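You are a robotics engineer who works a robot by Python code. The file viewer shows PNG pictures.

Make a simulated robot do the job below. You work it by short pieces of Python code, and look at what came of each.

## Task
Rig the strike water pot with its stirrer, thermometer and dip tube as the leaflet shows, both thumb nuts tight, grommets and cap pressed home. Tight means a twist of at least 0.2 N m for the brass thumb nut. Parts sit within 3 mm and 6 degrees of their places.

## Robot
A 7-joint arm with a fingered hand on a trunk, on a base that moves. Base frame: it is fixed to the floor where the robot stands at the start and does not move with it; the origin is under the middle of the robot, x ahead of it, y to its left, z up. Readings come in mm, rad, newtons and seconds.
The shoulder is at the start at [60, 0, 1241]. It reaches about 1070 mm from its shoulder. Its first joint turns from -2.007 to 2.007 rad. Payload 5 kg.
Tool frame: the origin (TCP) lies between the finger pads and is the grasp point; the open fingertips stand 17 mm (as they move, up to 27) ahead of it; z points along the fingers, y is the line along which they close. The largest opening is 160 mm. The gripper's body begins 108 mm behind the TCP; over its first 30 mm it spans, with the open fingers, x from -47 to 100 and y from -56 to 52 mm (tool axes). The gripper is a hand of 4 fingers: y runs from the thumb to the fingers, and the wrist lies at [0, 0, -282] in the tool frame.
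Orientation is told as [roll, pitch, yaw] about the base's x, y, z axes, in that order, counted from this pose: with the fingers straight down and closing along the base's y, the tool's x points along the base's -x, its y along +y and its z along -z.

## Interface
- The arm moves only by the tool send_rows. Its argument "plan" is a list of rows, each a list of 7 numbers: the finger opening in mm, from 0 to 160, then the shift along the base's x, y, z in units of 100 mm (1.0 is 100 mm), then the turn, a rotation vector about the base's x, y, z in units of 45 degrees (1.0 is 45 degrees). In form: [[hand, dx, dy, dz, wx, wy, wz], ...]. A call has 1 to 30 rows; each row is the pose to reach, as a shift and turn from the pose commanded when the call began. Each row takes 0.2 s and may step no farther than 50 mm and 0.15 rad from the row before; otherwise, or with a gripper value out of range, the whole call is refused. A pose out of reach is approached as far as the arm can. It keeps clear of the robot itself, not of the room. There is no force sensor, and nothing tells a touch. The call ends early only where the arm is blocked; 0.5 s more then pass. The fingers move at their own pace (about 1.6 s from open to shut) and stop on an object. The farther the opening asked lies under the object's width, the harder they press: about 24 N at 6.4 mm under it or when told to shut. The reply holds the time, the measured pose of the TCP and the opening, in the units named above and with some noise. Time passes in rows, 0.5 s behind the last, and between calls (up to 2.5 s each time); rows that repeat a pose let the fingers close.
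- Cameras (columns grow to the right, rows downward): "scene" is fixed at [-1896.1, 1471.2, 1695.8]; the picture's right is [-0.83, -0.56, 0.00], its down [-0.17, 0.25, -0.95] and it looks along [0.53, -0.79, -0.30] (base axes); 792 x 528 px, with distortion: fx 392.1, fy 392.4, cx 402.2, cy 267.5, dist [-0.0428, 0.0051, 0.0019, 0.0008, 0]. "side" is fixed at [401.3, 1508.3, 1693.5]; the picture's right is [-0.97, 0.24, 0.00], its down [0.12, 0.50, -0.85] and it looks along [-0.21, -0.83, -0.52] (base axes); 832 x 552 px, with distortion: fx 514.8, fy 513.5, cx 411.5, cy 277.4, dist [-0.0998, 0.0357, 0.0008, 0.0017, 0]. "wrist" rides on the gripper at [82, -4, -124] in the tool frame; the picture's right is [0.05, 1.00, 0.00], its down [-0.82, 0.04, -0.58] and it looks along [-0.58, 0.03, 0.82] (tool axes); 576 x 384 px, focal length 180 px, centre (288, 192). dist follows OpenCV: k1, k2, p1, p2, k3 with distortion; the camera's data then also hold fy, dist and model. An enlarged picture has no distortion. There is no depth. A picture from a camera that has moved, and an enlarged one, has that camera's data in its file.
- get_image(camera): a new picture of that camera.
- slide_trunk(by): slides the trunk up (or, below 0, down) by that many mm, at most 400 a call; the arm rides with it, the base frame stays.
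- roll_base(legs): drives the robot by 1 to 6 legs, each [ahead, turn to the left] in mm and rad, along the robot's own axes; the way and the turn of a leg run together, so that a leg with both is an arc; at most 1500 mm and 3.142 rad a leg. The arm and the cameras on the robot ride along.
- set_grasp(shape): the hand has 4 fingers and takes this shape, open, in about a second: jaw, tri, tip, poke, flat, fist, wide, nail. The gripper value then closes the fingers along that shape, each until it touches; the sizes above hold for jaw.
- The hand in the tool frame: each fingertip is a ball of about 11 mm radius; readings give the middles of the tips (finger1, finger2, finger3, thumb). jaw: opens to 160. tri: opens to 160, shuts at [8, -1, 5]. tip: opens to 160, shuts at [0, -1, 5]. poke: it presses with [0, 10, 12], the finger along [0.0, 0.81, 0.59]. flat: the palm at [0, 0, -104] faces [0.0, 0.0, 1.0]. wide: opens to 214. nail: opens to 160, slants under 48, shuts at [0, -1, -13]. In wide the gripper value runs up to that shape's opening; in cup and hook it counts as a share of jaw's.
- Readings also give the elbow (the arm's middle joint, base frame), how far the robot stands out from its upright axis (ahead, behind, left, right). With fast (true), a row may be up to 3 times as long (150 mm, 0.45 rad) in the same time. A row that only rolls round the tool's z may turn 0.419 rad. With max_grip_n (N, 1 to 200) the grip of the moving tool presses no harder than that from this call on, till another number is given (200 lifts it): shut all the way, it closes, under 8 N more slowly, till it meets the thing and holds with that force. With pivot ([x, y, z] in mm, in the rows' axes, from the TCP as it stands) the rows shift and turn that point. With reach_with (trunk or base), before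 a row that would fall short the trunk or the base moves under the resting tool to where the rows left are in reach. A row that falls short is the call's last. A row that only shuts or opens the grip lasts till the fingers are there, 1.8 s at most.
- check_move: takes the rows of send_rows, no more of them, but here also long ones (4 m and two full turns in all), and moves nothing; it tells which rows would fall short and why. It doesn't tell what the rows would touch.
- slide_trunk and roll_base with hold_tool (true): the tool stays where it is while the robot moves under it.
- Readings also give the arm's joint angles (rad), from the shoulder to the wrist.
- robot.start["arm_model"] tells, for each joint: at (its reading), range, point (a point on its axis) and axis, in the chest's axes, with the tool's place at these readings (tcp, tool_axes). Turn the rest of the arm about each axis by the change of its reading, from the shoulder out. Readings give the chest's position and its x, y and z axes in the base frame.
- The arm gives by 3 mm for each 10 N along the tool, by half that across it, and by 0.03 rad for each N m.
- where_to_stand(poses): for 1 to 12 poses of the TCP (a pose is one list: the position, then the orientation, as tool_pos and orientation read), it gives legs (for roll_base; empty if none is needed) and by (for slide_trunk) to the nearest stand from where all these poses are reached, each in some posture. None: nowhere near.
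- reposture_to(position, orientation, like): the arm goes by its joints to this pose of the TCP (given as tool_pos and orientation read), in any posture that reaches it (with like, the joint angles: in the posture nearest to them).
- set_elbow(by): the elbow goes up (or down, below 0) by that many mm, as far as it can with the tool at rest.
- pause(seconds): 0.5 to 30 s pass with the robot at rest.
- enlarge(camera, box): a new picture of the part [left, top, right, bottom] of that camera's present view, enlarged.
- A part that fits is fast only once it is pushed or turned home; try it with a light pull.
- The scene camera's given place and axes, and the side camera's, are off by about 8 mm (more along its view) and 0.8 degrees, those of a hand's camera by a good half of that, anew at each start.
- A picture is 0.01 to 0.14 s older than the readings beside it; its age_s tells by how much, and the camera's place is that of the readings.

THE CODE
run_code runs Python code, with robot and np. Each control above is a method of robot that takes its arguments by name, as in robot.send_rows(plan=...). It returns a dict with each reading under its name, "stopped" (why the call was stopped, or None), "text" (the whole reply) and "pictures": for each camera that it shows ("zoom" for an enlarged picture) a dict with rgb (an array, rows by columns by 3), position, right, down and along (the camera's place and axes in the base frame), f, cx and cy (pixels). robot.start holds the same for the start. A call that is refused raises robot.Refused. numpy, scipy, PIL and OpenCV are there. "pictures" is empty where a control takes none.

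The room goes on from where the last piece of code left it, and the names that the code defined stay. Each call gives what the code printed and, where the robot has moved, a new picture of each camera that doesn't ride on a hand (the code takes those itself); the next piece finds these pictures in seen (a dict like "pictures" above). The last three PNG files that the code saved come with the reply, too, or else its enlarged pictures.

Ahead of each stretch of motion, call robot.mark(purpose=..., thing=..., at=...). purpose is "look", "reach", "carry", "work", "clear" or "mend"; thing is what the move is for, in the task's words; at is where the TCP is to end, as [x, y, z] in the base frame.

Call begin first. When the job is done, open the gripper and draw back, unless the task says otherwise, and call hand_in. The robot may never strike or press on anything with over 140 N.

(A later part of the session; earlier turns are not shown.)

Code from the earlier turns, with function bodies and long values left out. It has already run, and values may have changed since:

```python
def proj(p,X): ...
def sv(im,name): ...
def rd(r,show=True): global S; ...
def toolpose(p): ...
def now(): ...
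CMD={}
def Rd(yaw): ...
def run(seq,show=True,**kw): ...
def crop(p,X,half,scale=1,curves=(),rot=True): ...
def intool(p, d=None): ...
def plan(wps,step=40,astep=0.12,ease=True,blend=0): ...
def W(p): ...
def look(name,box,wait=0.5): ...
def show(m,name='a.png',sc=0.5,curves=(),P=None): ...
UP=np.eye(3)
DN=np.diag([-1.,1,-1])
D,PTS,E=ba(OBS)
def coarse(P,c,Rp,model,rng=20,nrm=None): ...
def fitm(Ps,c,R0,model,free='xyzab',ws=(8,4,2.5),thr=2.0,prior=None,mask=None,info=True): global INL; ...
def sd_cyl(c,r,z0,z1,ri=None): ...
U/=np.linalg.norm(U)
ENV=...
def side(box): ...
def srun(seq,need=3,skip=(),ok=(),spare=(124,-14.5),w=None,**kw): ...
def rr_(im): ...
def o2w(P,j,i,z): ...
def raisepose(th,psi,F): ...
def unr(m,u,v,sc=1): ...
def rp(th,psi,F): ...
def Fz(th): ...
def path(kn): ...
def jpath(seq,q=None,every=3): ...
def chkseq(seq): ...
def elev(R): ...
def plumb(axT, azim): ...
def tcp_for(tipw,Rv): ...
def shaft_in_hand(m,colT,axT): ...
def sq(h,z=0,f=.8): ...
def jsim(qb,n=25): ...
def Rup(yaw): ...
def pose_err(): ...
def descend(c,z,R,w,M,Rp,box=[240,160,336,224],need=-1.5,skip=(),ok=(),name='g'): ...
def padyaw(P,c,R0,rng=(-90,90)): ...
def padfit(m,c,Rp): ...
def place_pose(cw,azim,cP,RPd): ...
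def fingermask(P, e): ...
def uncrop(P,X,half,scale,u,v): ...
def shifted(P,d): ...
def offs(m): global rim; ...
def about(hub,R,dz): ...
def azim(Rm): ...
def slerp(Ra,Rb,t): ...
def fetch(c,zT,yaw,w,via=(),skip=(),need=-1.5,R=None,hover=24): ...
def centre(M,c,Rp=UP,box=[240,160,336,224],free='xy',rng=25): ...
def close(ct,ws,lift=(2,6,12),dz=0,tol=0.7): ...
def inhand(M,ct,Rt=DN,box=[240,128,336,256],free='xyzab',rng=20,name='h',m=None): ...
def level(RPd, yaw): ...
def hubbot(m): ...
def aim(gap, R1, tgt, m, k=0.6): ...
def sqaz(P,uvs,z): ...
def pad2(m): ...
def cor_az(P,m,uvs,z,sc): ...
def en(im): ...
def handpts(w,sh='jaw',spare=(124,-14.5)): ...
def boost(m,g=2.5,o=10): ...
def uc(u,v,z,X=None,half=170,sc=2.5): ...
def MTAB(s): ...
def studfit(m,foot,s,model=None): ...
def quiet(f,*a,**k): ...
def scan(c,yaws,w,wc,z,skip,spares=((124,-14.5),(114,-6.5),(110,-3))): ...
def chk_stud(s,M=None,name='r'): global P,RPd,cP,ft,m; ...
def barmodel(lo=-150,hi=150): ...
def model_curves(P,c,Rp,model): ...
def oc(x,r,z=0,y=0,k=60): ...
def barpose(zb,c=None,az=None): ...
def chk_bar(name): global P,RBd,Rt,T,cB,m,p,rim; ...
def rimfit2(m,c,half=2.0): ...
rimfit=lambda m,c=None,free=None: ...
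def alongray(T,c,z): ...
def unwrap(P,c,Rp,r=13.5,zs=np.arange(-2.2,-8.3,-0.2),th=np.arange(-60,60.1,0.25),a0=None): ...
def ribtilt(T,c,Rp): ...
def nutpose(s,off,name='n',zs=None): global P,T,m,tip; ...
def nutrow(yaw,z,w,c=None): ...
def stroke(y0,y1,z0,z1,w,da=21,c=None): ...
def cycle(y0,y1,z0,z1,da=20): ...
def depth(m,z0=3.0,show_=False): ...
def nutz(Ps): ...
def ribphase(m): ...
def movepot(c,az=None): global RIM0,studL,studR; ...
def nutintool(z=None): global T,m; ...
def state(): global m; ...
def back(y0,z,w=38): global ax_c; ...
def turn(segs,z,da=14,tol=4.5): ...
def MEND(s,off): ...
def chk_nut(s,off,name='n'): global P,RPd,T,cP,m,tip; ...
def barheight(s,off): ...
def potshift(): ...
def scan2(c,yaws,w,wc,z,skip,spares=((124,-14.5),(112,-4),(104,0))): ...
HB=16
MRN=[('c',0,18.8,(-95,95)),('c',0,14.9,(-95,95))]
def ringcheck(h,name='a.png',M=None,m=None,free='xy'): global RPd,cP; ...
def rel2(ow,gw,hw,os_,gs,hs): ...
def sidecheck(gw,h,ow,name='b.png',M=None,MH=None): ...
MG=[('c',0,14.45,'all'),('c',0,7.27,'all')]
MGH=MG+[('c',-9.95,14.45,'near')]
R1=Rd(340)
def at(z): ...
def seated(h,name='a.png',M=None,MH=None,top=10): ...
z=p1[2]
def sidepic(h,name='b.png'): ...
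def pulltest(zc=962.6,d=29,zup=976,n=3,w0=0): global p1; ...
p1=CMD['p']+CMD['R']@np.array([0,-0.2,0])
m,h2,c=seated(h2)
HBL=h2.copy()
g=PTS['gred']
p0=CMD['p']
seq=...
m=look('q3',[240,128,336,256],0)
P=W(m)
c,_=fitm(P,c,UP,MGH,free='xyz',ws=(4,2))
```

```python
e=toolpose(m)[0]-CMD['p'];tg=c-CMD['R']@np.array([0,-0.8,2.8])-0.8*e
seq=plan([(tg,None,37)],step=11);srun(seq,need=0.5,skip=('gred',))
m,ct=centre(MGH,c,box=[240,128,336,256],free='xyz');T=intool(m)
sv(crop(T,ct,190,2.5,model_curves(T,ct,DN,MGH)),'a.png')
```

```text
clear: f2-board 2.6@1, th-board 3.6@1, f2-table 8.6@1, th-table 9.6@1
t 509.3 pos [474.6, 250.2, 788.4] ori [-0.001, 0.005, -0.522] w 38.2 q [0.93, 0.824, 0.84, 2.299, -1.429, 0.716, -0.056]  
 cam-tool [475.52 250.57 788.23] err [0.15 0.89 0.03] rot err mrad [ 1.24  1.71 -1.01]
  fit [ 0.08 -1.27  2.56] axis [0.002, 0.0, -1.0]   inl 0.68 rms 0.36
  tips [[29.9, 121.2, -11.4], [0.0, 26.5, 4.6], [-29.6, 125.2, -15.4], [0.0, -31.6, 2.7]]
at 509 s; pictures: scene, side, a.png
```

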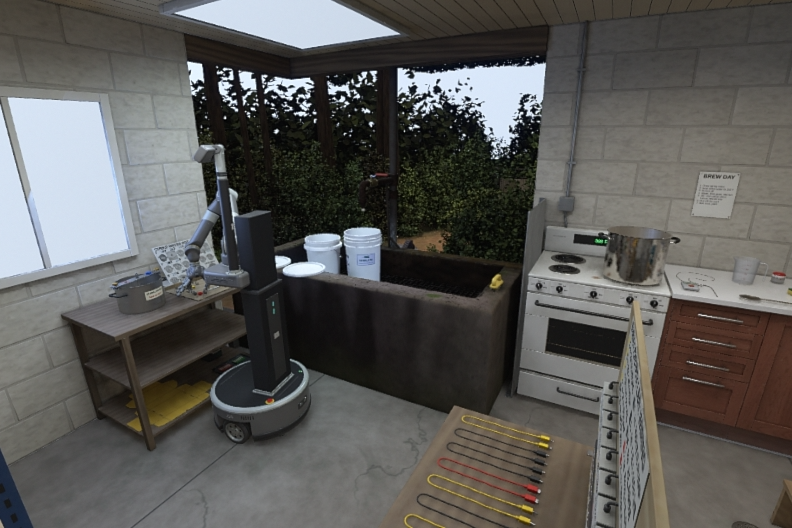

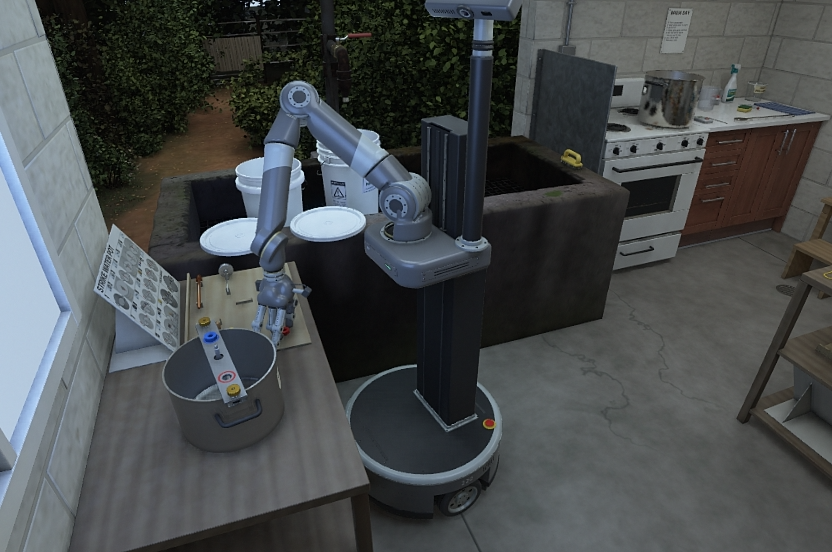

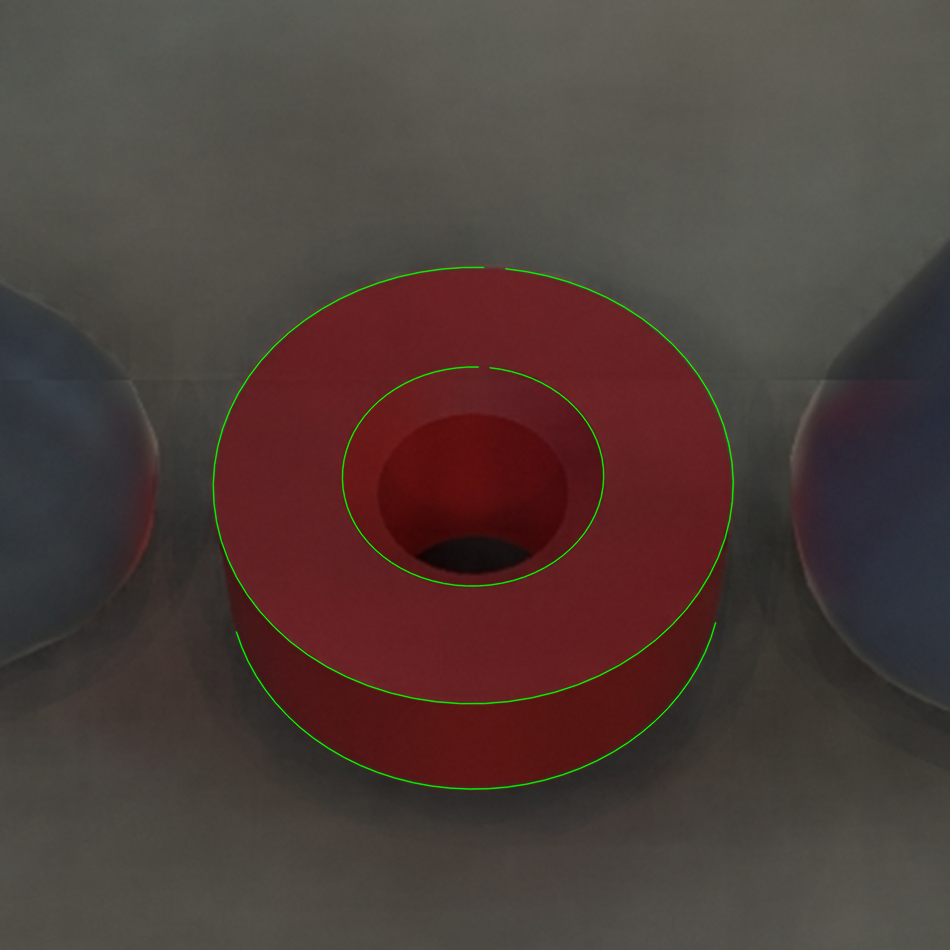

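```python
p1=CMD['p'];run([(p1,CMD['R'],33),(p1,CMD['R'],18)],max_grip_n=10,show=False);print(S['width'],S['fingertips'])
m,cP,RPd=inhand(MGH,ct);assert 24<S['width']<29 and RPd[2,2]<-0.995
ENV.pop('gred');HRD=HBL-155.4*U;robot.mark(purpose='carry',thing='red grommet',at=[591,613,963])
R1=level(RPd,275);ph=HRD+[0,0,22]-R1@(cP-HB*RPd[:,2])
seq=plan([(p1+[0,0,40],None,18),([485,275,960],Rd(318),18),([520,420,1025],Rd(298),18),(ph+[-3,-6,30],R1,18),(ph,R1,18)],step=[20,42,45,42,16],astep=0.14,blend=25)
srun(seq,need=2,spare=(99,3),w=26)
m=look('q4',[192,128,384,256],0);P=W(m)
h1,_=fitm(P,coarse(P,HRD,UP,MRN,30),UP,MRN,free='xyz',ws=(4,2));m,h1=ringcheck(alongray(P,h1,945.4),m=m)
```

```text
25.6 [[30.4, 110.1, -3.0], [-0.8, 19.9, 6.5], [-29.6, 110.6, -3.2], [-0.2, -24.7, 3.3]]
  fit [-0.14 -1.24  2.46] axis [0.003, 0.014, -1.0]   inl 0.68 rms 0.36
  clear: f2-board 11.7@0, th-board 12.7@0, f3-board 14.7@0, f2-table 17.7@0
t 514.5 pos [592.1, 614.0, 986.9] ori [0.012, 0.0, -1.483] w 25.6 q [0.112, 0.853, 0.873, 1.375, -1.084, 1.431, 0.6]  
 cam-tool [591.01 615.11 986.17] err [-0.76  1.72  0.29] rot err mrad [-1.69  1.35  0.16]
  fit [590.04 616.24 945.7 ] axis [0.0, 0.0, 1.0]   inl 0.87 rms 0.13
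  fit [590.07 616.12 945.4 ] axis [0.0, 0.0, 1.0]   inl 0.78 rms 0.14
  fit [-0.59 -1.1   2.61] axis [0.006, 0.018, -1.0]   inl 0.64 rms 0.37
foot-hole [-0.16 -1.78 22.15] axis [0.01 0.01 1.  ]
at 515 s; pictures: scene, side, a.png
```

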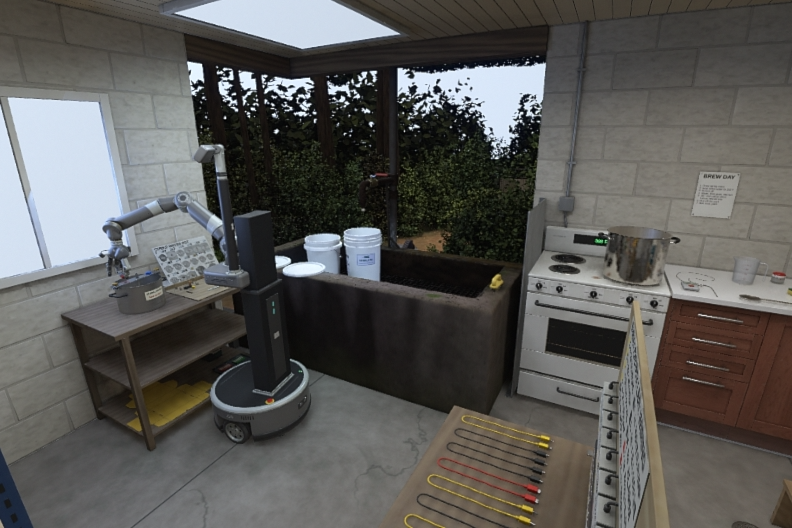

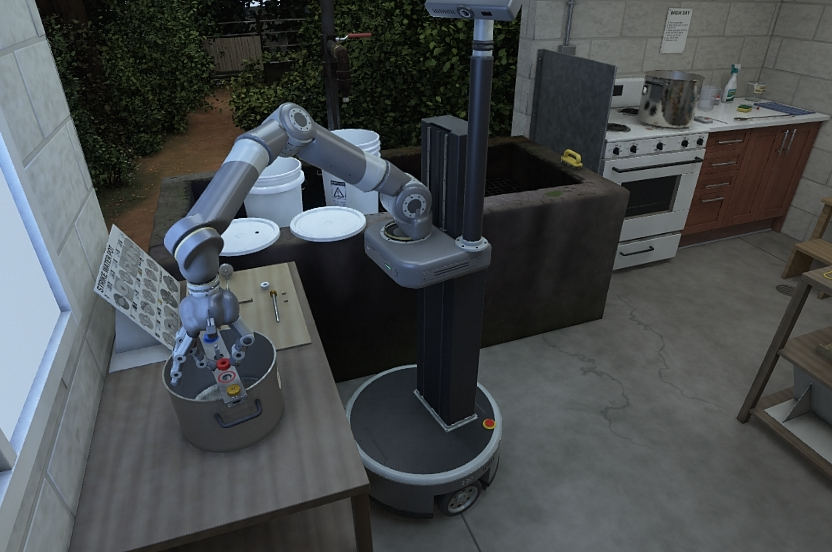

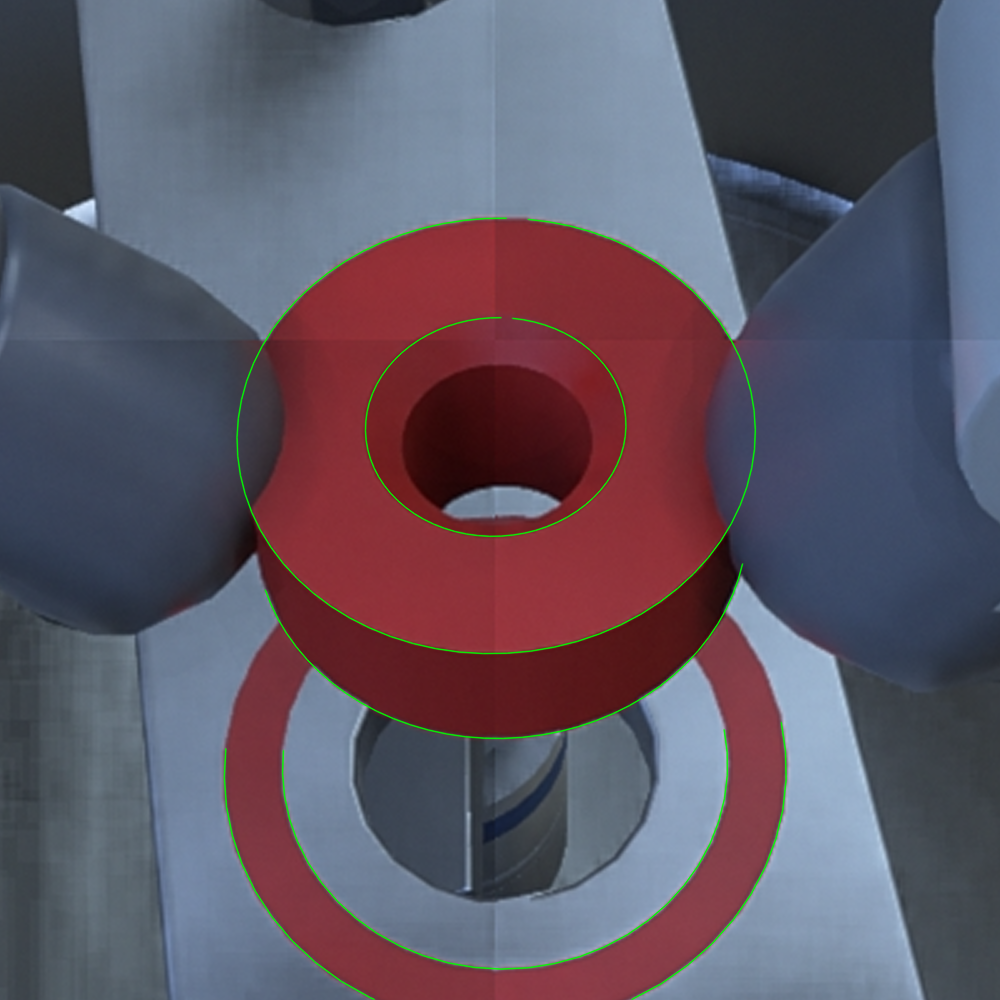

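```python
R1=level(RPd,275);srun(plan([(aim(2.5,R1,h1,m,0.8),R1,18)],step=10),need=1,spare=(99,3),w=26)
m,h2=ringcheck(h1);p,Rt=toolpose(m);d=sidecheck(p+Rt@cP,h2,W(m)['position'])
```

```text
clear: f2-bar 5.0@1, th-bar 5.1@1, f1-pot 24.2@1, f3-pot 32.5@1
t 515.3 pos [590.8, 614.8, 967.7] ori [0.02, 0.005, -1.483] w 25.6 q [0.12, 0.881, 0.885, 1.4, -1.108, 1.386, 0.644]  
 cam-tool [591.25 616.22 967.24] err [-0.43  0.8   0.71] rot err mrad [ 0.58 -3.67  1.34]
  fit [590.55 615.61 945.4 ] axis [0.0, 0.0, 1.0]   inl 0.78 rms 0.25
  fit [-0.57 -1.08  2.57] axis [0.007, 0.019, -1.0]   inl 0.58 rms 0.32
foot-hole [-0.22 -0.05  3.25] axis [-0.  0.  1.]
  fit [592.29 613.67 945.4 ] axis [0.0, 0.0, 1.0]   inl 0.58 rms 0.19
  fit [592.01 613.35 964.65] axis [0.0, 0.0, 1.0]   inl 0.66 rms 0.18
  relative [-0.36  0.24 19.7 ] miss [np.float64(0.04), np.float64(0.04)]
at 515 s; pictures: scene, side, a.png, b.png
```

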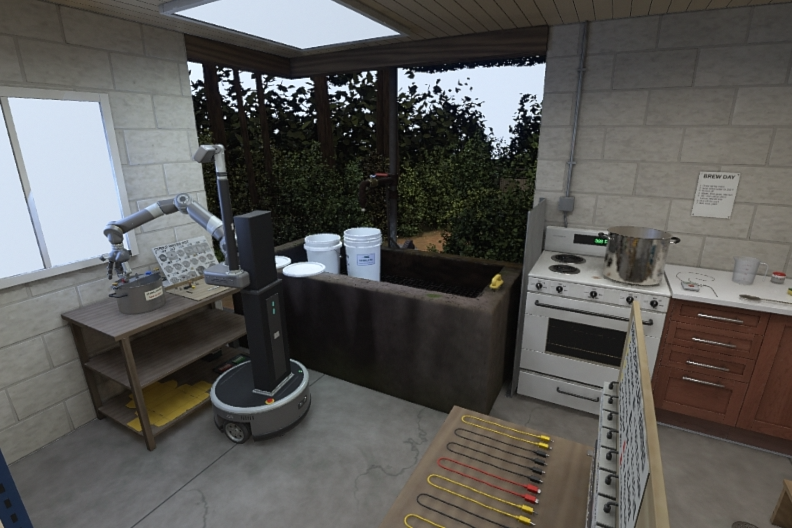

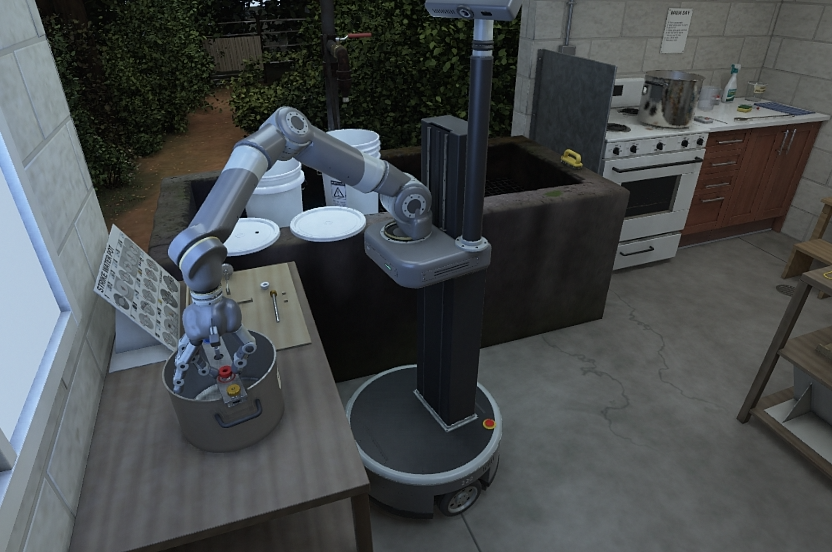

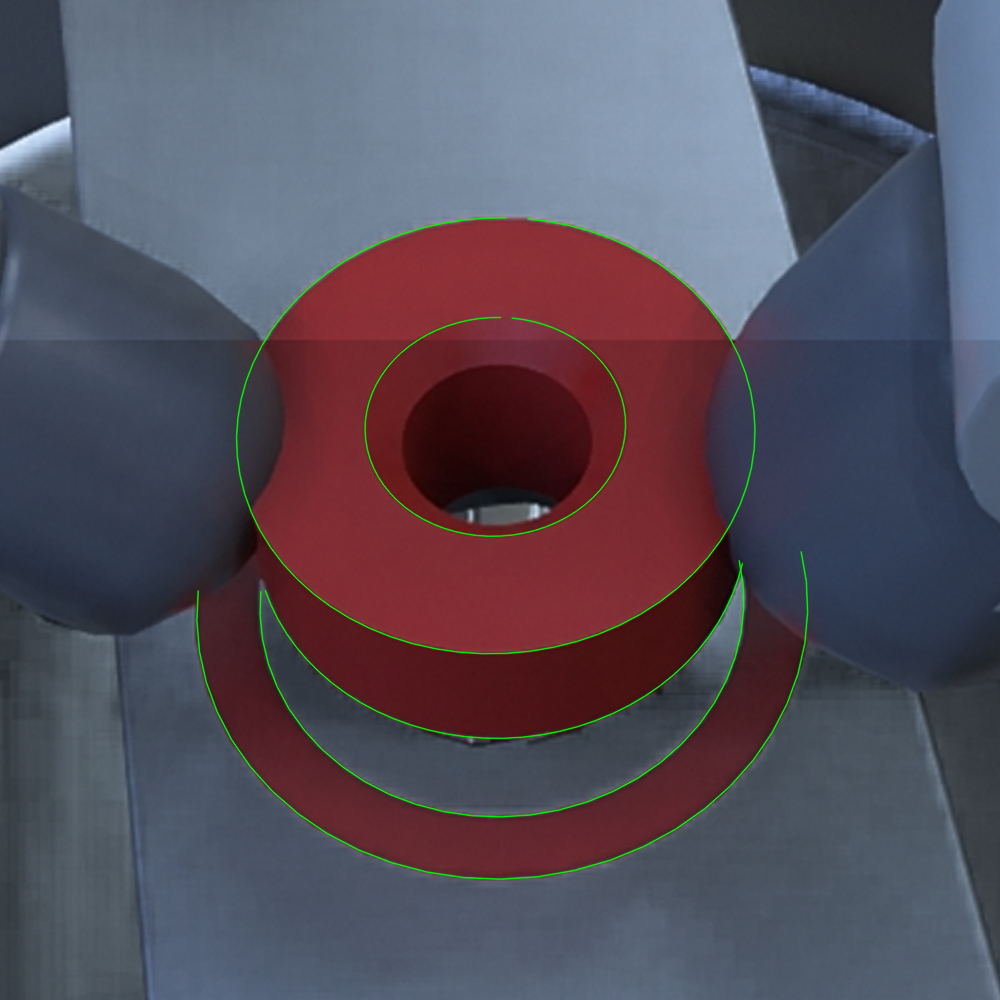

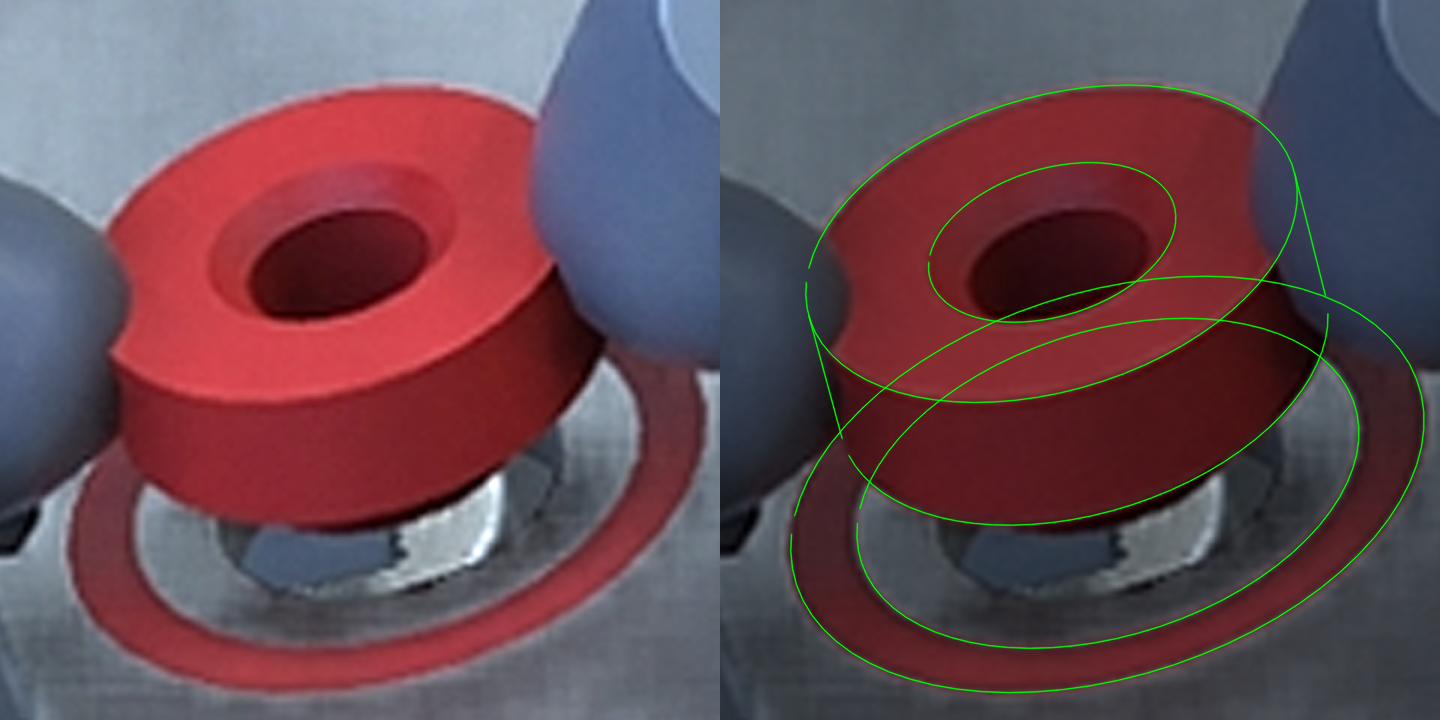

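```python
p1=CMD['p']+[0.3,-0.1,0];R1=CMD['R'];z=p1[2]
run([(at(z-2),R1,18),(at(z-4),R1,18),(at(z-5),R1,18),(at(z-5),R1,40)]);print(S['fingertips'])
m,h2,c=seated(h2);sidepic(h2);print('hole in tool',(h2-toolpose(m)[0])@R1)
```

```text
t 517.4 pos [592.1, 614.3, 962.0] ori [0.022, 0.009, -1.481] w 41.1 q [0.12, 0.887, 0.881, 1.405, -1.108, 1.372, 0.653]  
 cam-tool [591.25 614.01 960.96] err [-0.73 -1.31 -0.57] rot err mrad [ 0.36 -3.72  2.46]
[[30.4, 124.9, -13.9], [-0.5, 30.7, 6.5], [-29.9, 124.3, -14.1], [-0.1, -31.3, 4.0]]
  fit [590.18 614.06 945.4 ] axis [0.0, 0.0, 1.0]   inl 0.75 rms 0.17
  fit [590.16 613.9  955.66] axis [-0.002, 0.006, 1.0]   inl 0.76 rms 0.35
top-hole [-0.01 -0.16 10.26] tilt 0.4
hole in tool [ 0.06 -1.35 15.54]
at 517 s; pictures: scene, side, a.png, b.png
```

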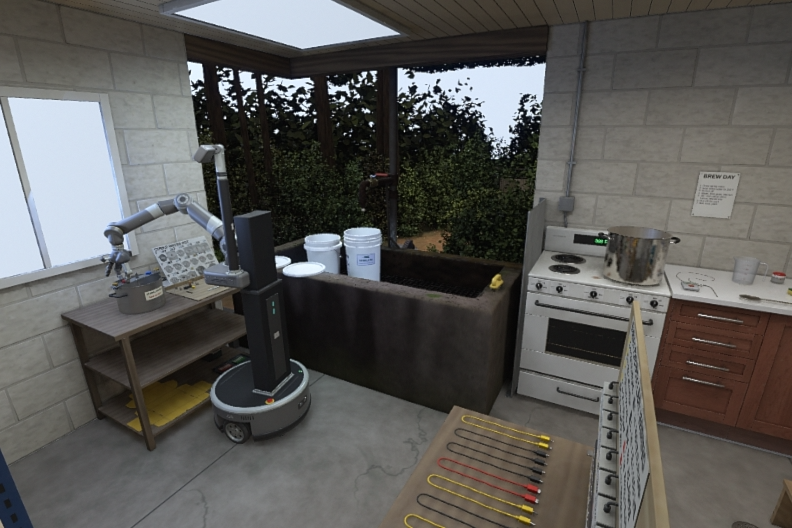

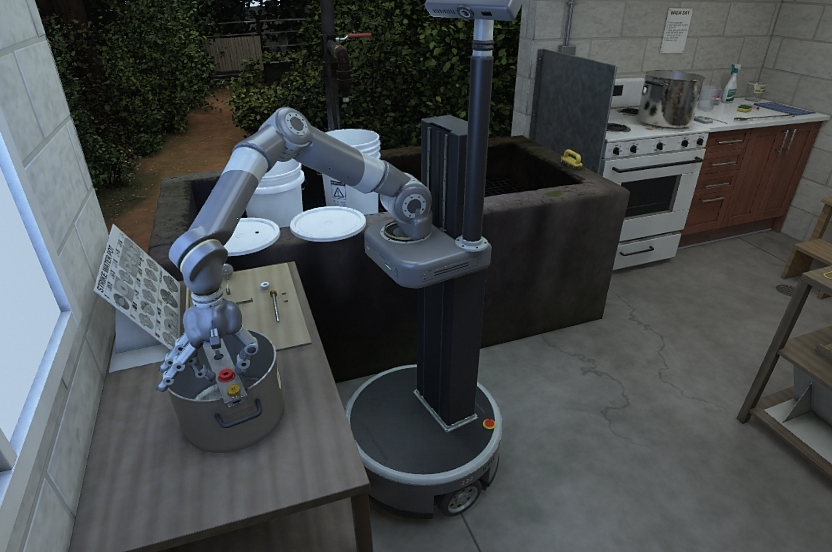

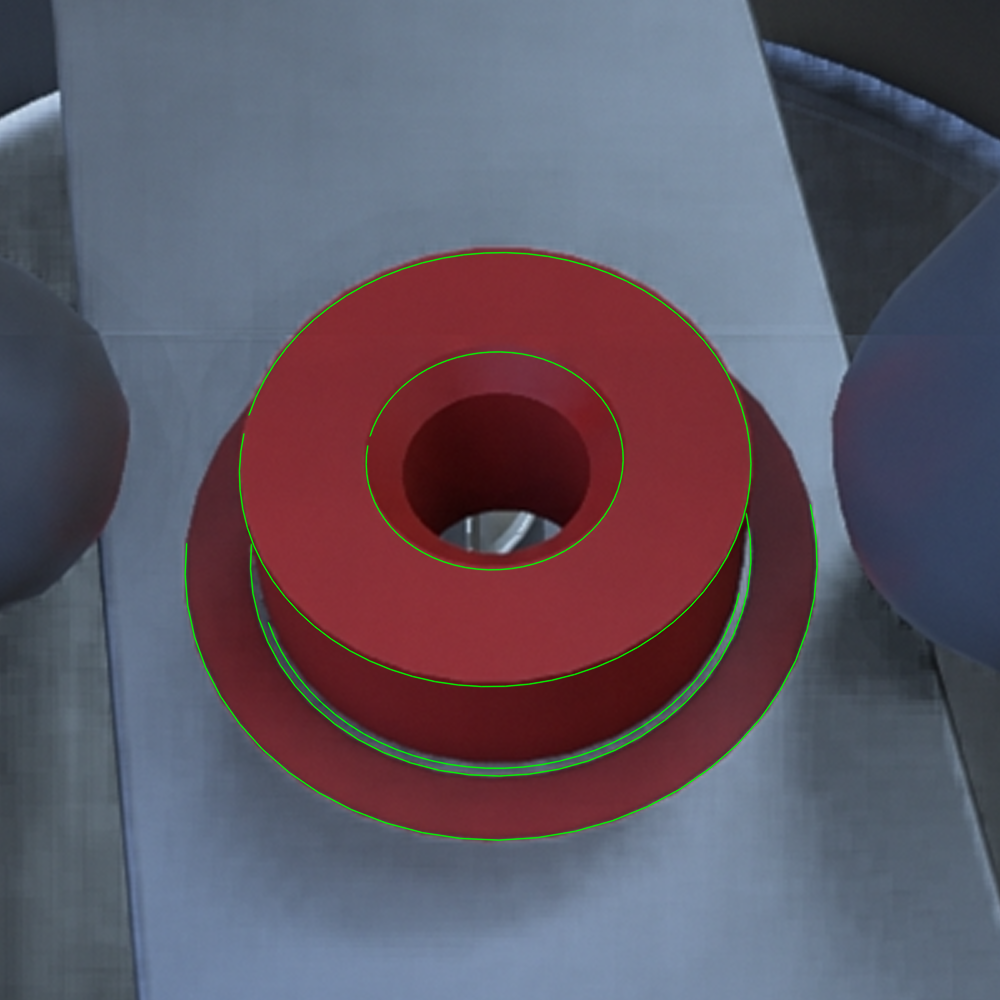

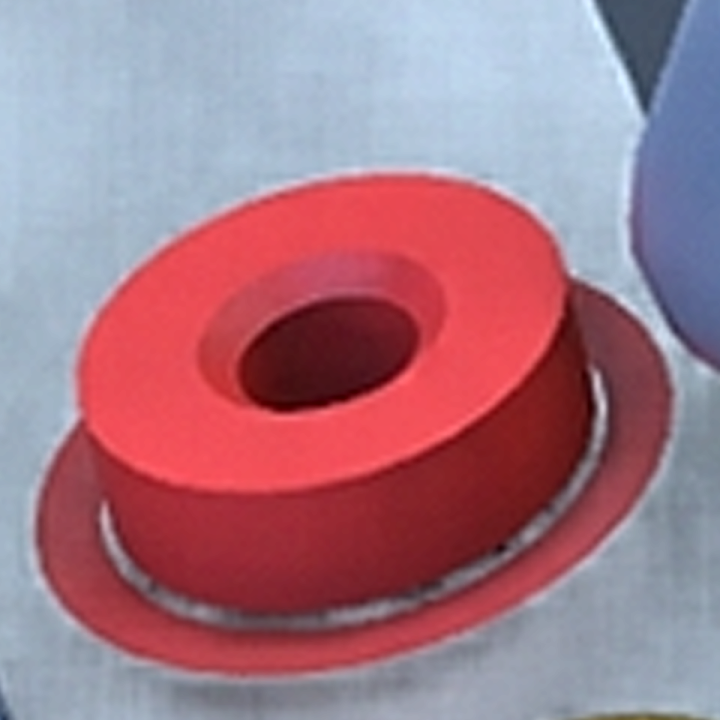

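```python
robot.mark(purpose='work',thing='red grommet',at=[591,614,971])
R1=Rd(275);p1=CMD['p']+R1@np.array([0,0.2,0])
run([(at(968),R1,40),(at(976),R1,40),(at(981),R1,30),(at(981),R1,0),(at(977),R1,0),(at(973),R1,0),(at(970),R1,0),(at(967),R1,0),(at(964.5),R1,0)],max_grip_n=12);print(S['fingertips'])
m,h2,c=seated(h2);sidepic(h2);print('hole in tool',(h2-toolpose(m)[0])@R1)
```

```text
t 521.1 pos [591.1, 614.6, 971.1] ori [0.0, 0.002, -1.484] w 0.0 q [0.106, 0.883, 0.871, 1.37, -1.093, 1.421, 0.609]  
 cam-tool [590.24 615.38 970.52] err [-1.93  0.05  6.02] rot err mrad [ 1.12 -1.21 -0.05]
[[29.9, 107.2, -1.6], [0.6, 7.0, 5.6], [-30.3, 99.2, 2.7], [0.7, -10.2, 2.9]]
  fit [589.98 616.08 945.4 ] axis [0.0, 0.0, 1.0]   inl 0.73 rms 0.28
  fit [590.14 615.   952.96] axis [-0.004, 0.007, 1.0]   inl 0.38 rms 0.20
top-hole [ 0.17 -1.08  7.56] tilt 0.4
hole in tool [ 0.72 -0.2  25.12]
at 521 s; pictures: scene, side, a.png, b.png
```

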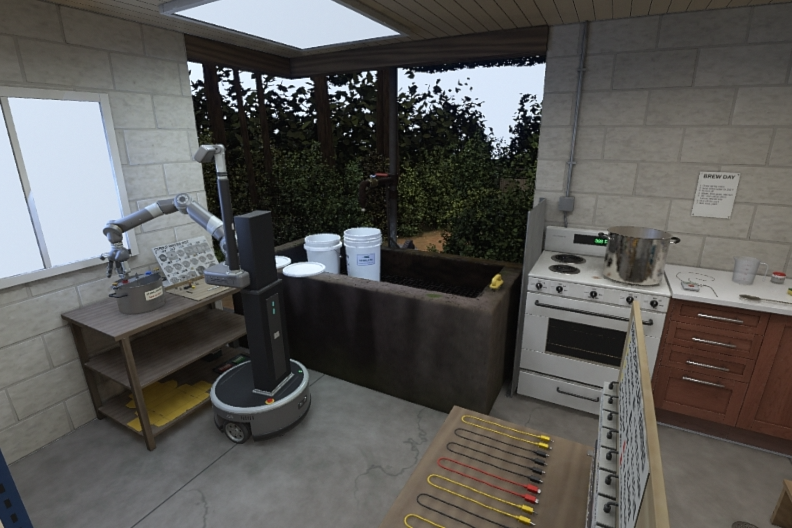

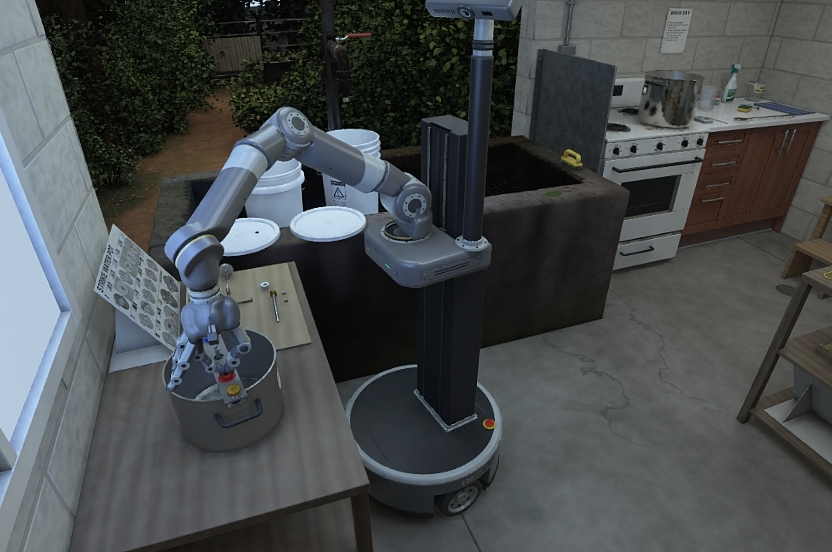

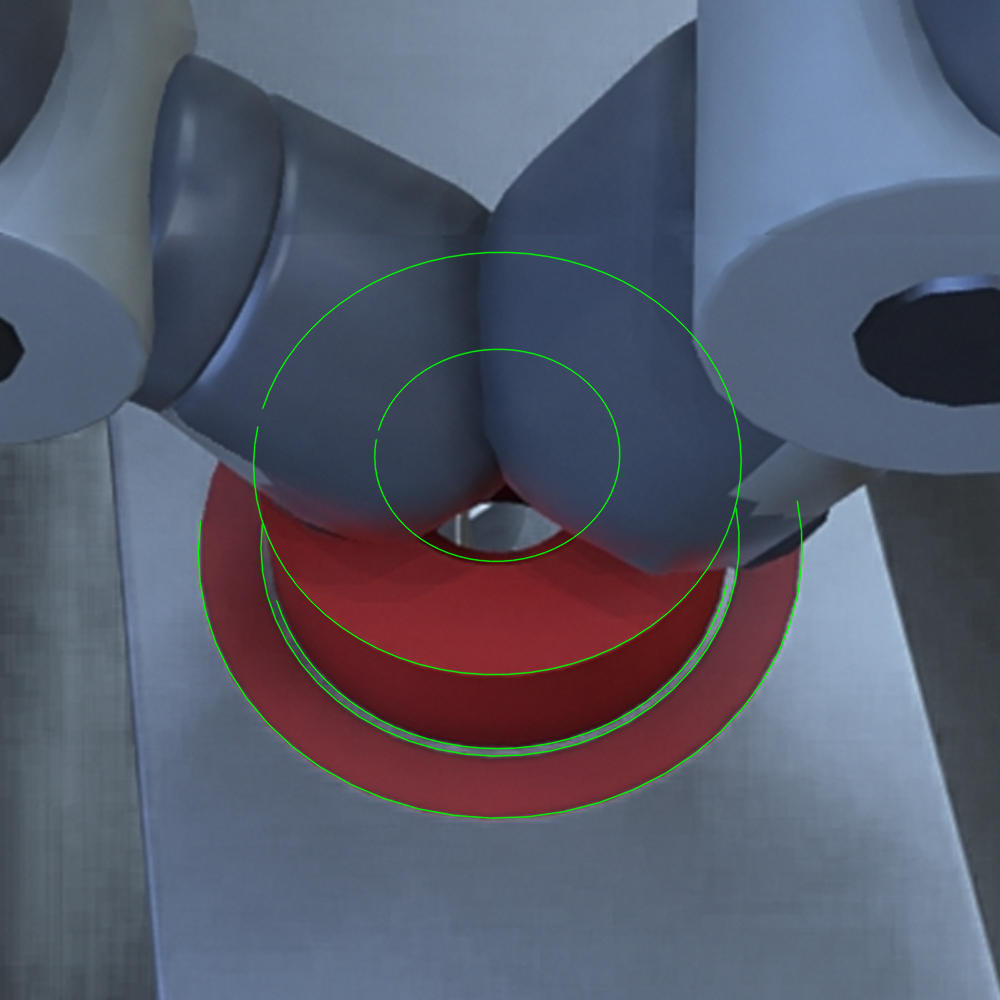

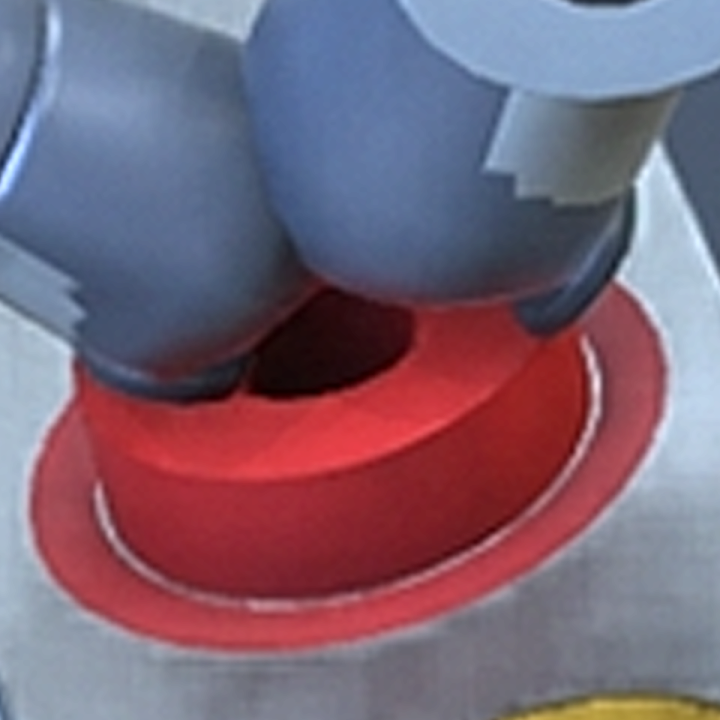

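```python
p1=CMD['p']+CMD['R']@np.array([0.3,0.0,0])
pulltest(zc=962.2,zup=975);m,h2,c=seated(h2);sidepic(h2)
```

```text
gripped 26.4 [0.5, 22.0, 5.1] [0.0, -25.6, 3.8] [-1.27  0.2   0.32]
t 524.5 pos [592.2, 615.1, 964.5] ori [0.0, 0.0, -1.482] w 24.9 q [0.103, 0.887, 0.862, 1.375, -1.087, 1.405, 0.614]  
 cam-tool [590.89 615.51 964.58] err [-1.26 -0.13 -0.62] rot err mrad [ 0.44 -1.05  0.83]
pulled 24.9 [0.0, 21.4, 6.6] [-0.1, -23.8, 2.6]
  fit [589.95 615.19 945.4 ] axis [0.0, 0.0, 1.0]   inl 0.75 rms 0.17
  fit [589.99 614.82 954.7 ] axis [-0.002, 0.007, 1.0]   inl 0.74 rms 0.40
top-hole [ 0.04 -0.37  9.3 ] tilt 0.4
at 525 s; pictures: scene, side, a.png, b.png
```

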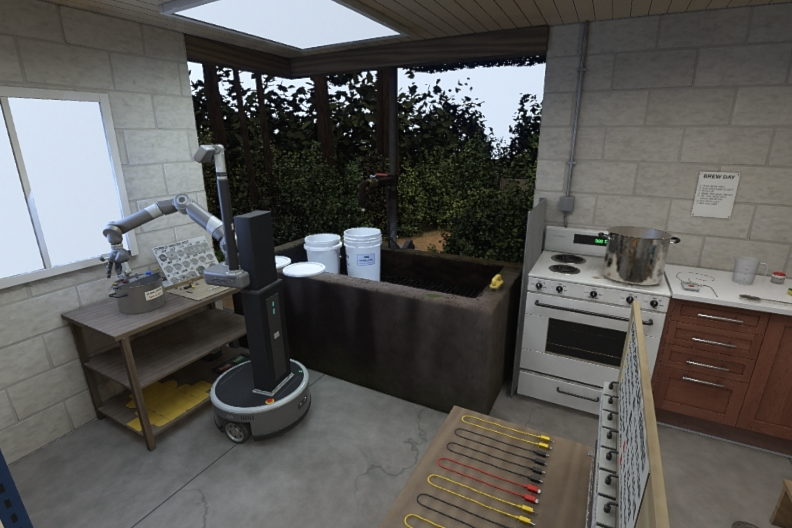

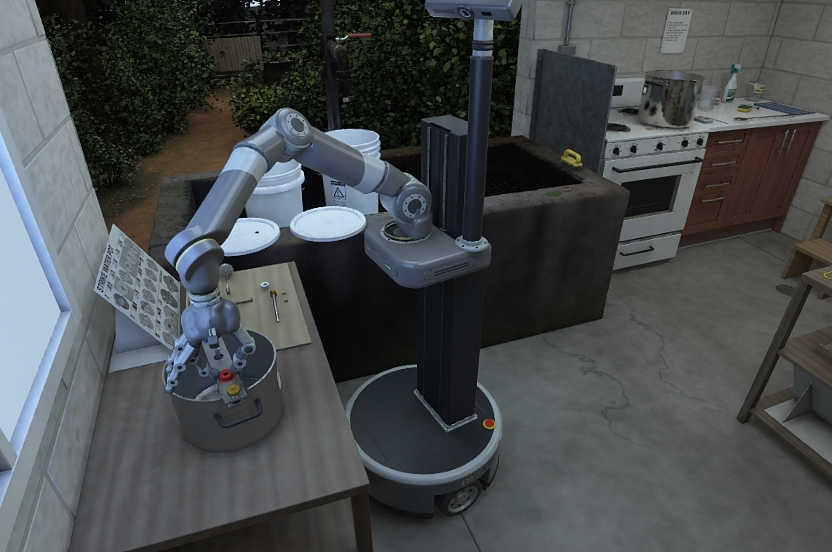

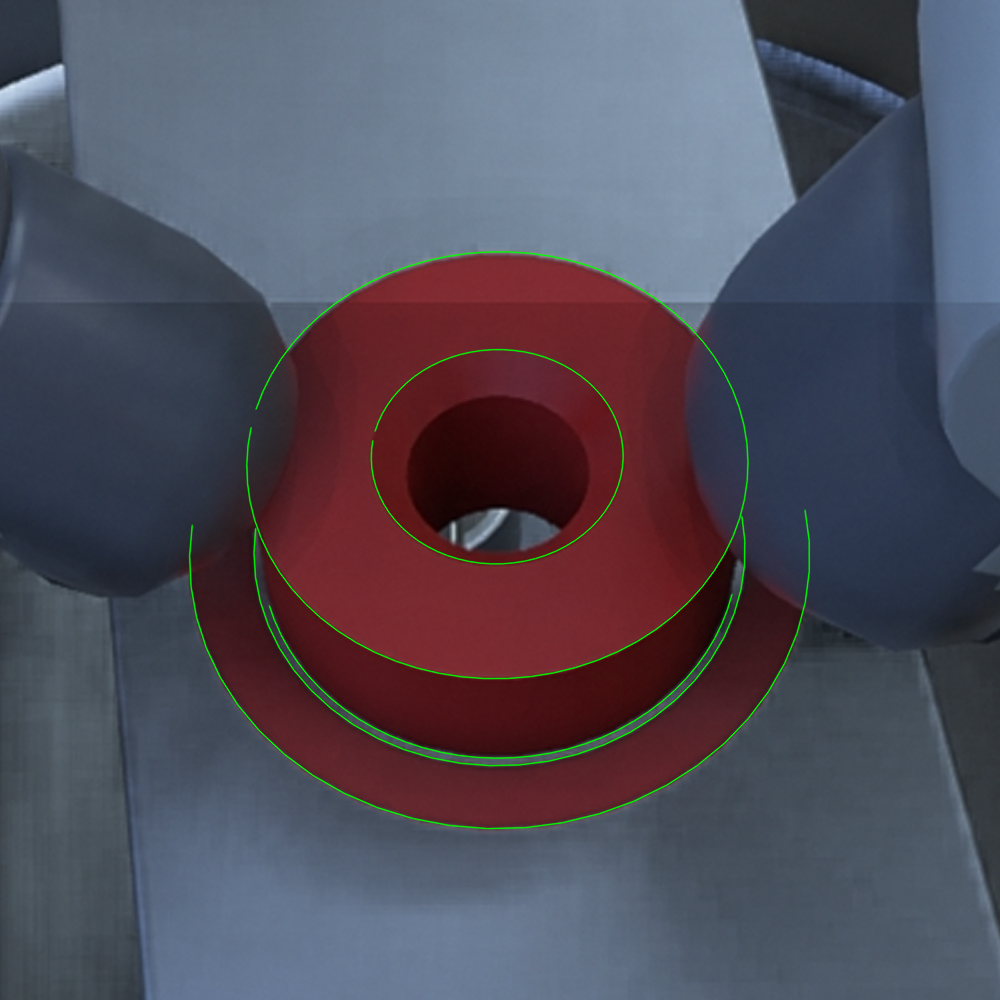

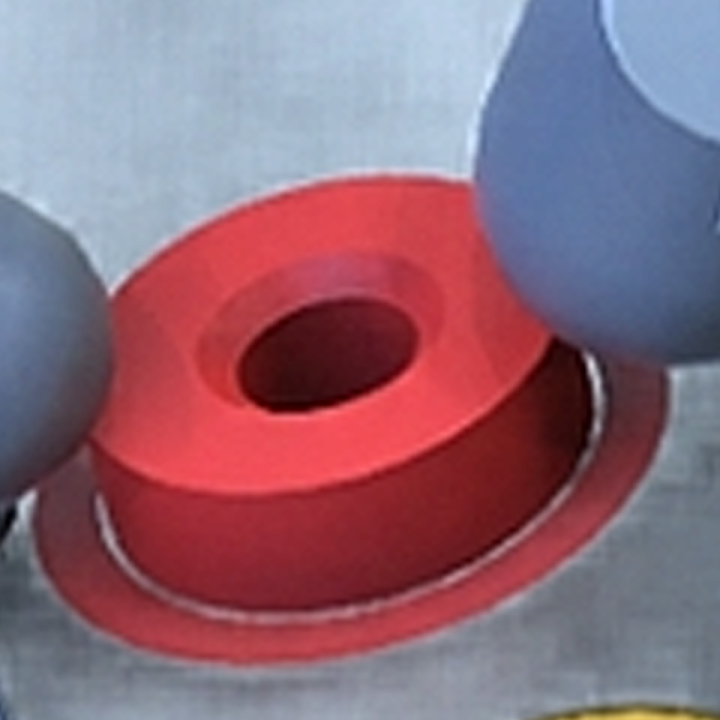

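```python
HRD=h2.copy();ENV['gredS']=sd_cyl(HRD,14.5,945,955.5);HWH=(HRD+HBL)/2
g=PTS['gwh'];scan2(g,range(140,200,10),37,26,787.5,skip=('gwh',),spares=((124,-14.5),(110,-3),(99,3)))
robot.mark(purpose='reach',thing='white grommet',at=[540,-25,787])
p0=CMD['p']
seq=[(p0,CMD['R'],40)]+plan([(p0+[0,0,45],None,42),([560,290,1012],Rd(220),42),([542,0,890],Rd(172),42),([g[0],g[1],850],Rd(168),42),([g[0],g[1],808],Rd(168),42)],step=[22,46,46,35,22],astep=0.14,blend=25)
srun(seq,need=2,max_grip_n=10)
m=look('q5',[96,64,480,320],0);P=W(m)
MW=[('c',0,14.45,'all'),('c',0,9.6,'all'),('c',-9.95,14.45,'near')]
c=coarse(P,g,UP,MW,30);c,_=fitm(P,c,UP,MW,free='xyz',ws=(4,2))
sv(crop(P,c,200,2.5,model_curves(P,c,UP,MW)),'a.png');show(m,'b.png',0.6)
```

```text
140 f2-board 1.9@0, th-board 2.9@0 | f2-board 1.9@0, th-board 2.9@0 | f2-board 1.9@0, th-board 2.9@0
150 f2-board 1.9@0, th-board 2.9@0 | f2-board 1.9@0, th-board 2.9@0 | f2-board 1.9@0, th-board 2.9@0
160 f2-board 1.9@0, th-board 2.9@0 | f2-board 1.9@0, th-board 2.9@0 | f2-board 1.9@0, th-board 2.9@0
170 f2-board 1.9@0, th-board 2.9@0 | f2-board 1.9@0, th-board 2.9@0 | f2-board 1.9@0, th-board 2.9@0
180 f2-board 1.9@0, th-board 2.9@0 | f2-board 1.9@0, th-board 2.9@0 | f2-board 1.9@0, th-board 2.9@0
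190 f2-board 1.9@0, th-board 2.9@0 | f2-board 1.9@0, th-board 2.9@0 | f2-board 1.9@0, th-board 2.9@0
  clear: th-gredS 4.8@0, f2-bar 5.3@0, th-bar 5.5@0, f2-gredS 7.6@0
t 530.2 pos [540.1, -27.5, 805.4] ori [-0.003, 0.0, 2.931] w 43.4 q [1.103, 0.742, 0.415, 1.944, -0.698, 0.656, 1.557]  
 cam-tool [540.35 -26.71 805.98] err [ 0.65 -2.2  -2.02] rot err mrad [ 1.64 -0.53  0.75]
  fit [532.81 -26.82 784.07] axis [0.0, 0.0, 1.0]   inl 0.56 rms 0.34
at 530 s; pictures: scene, side, a.png, b.png
```

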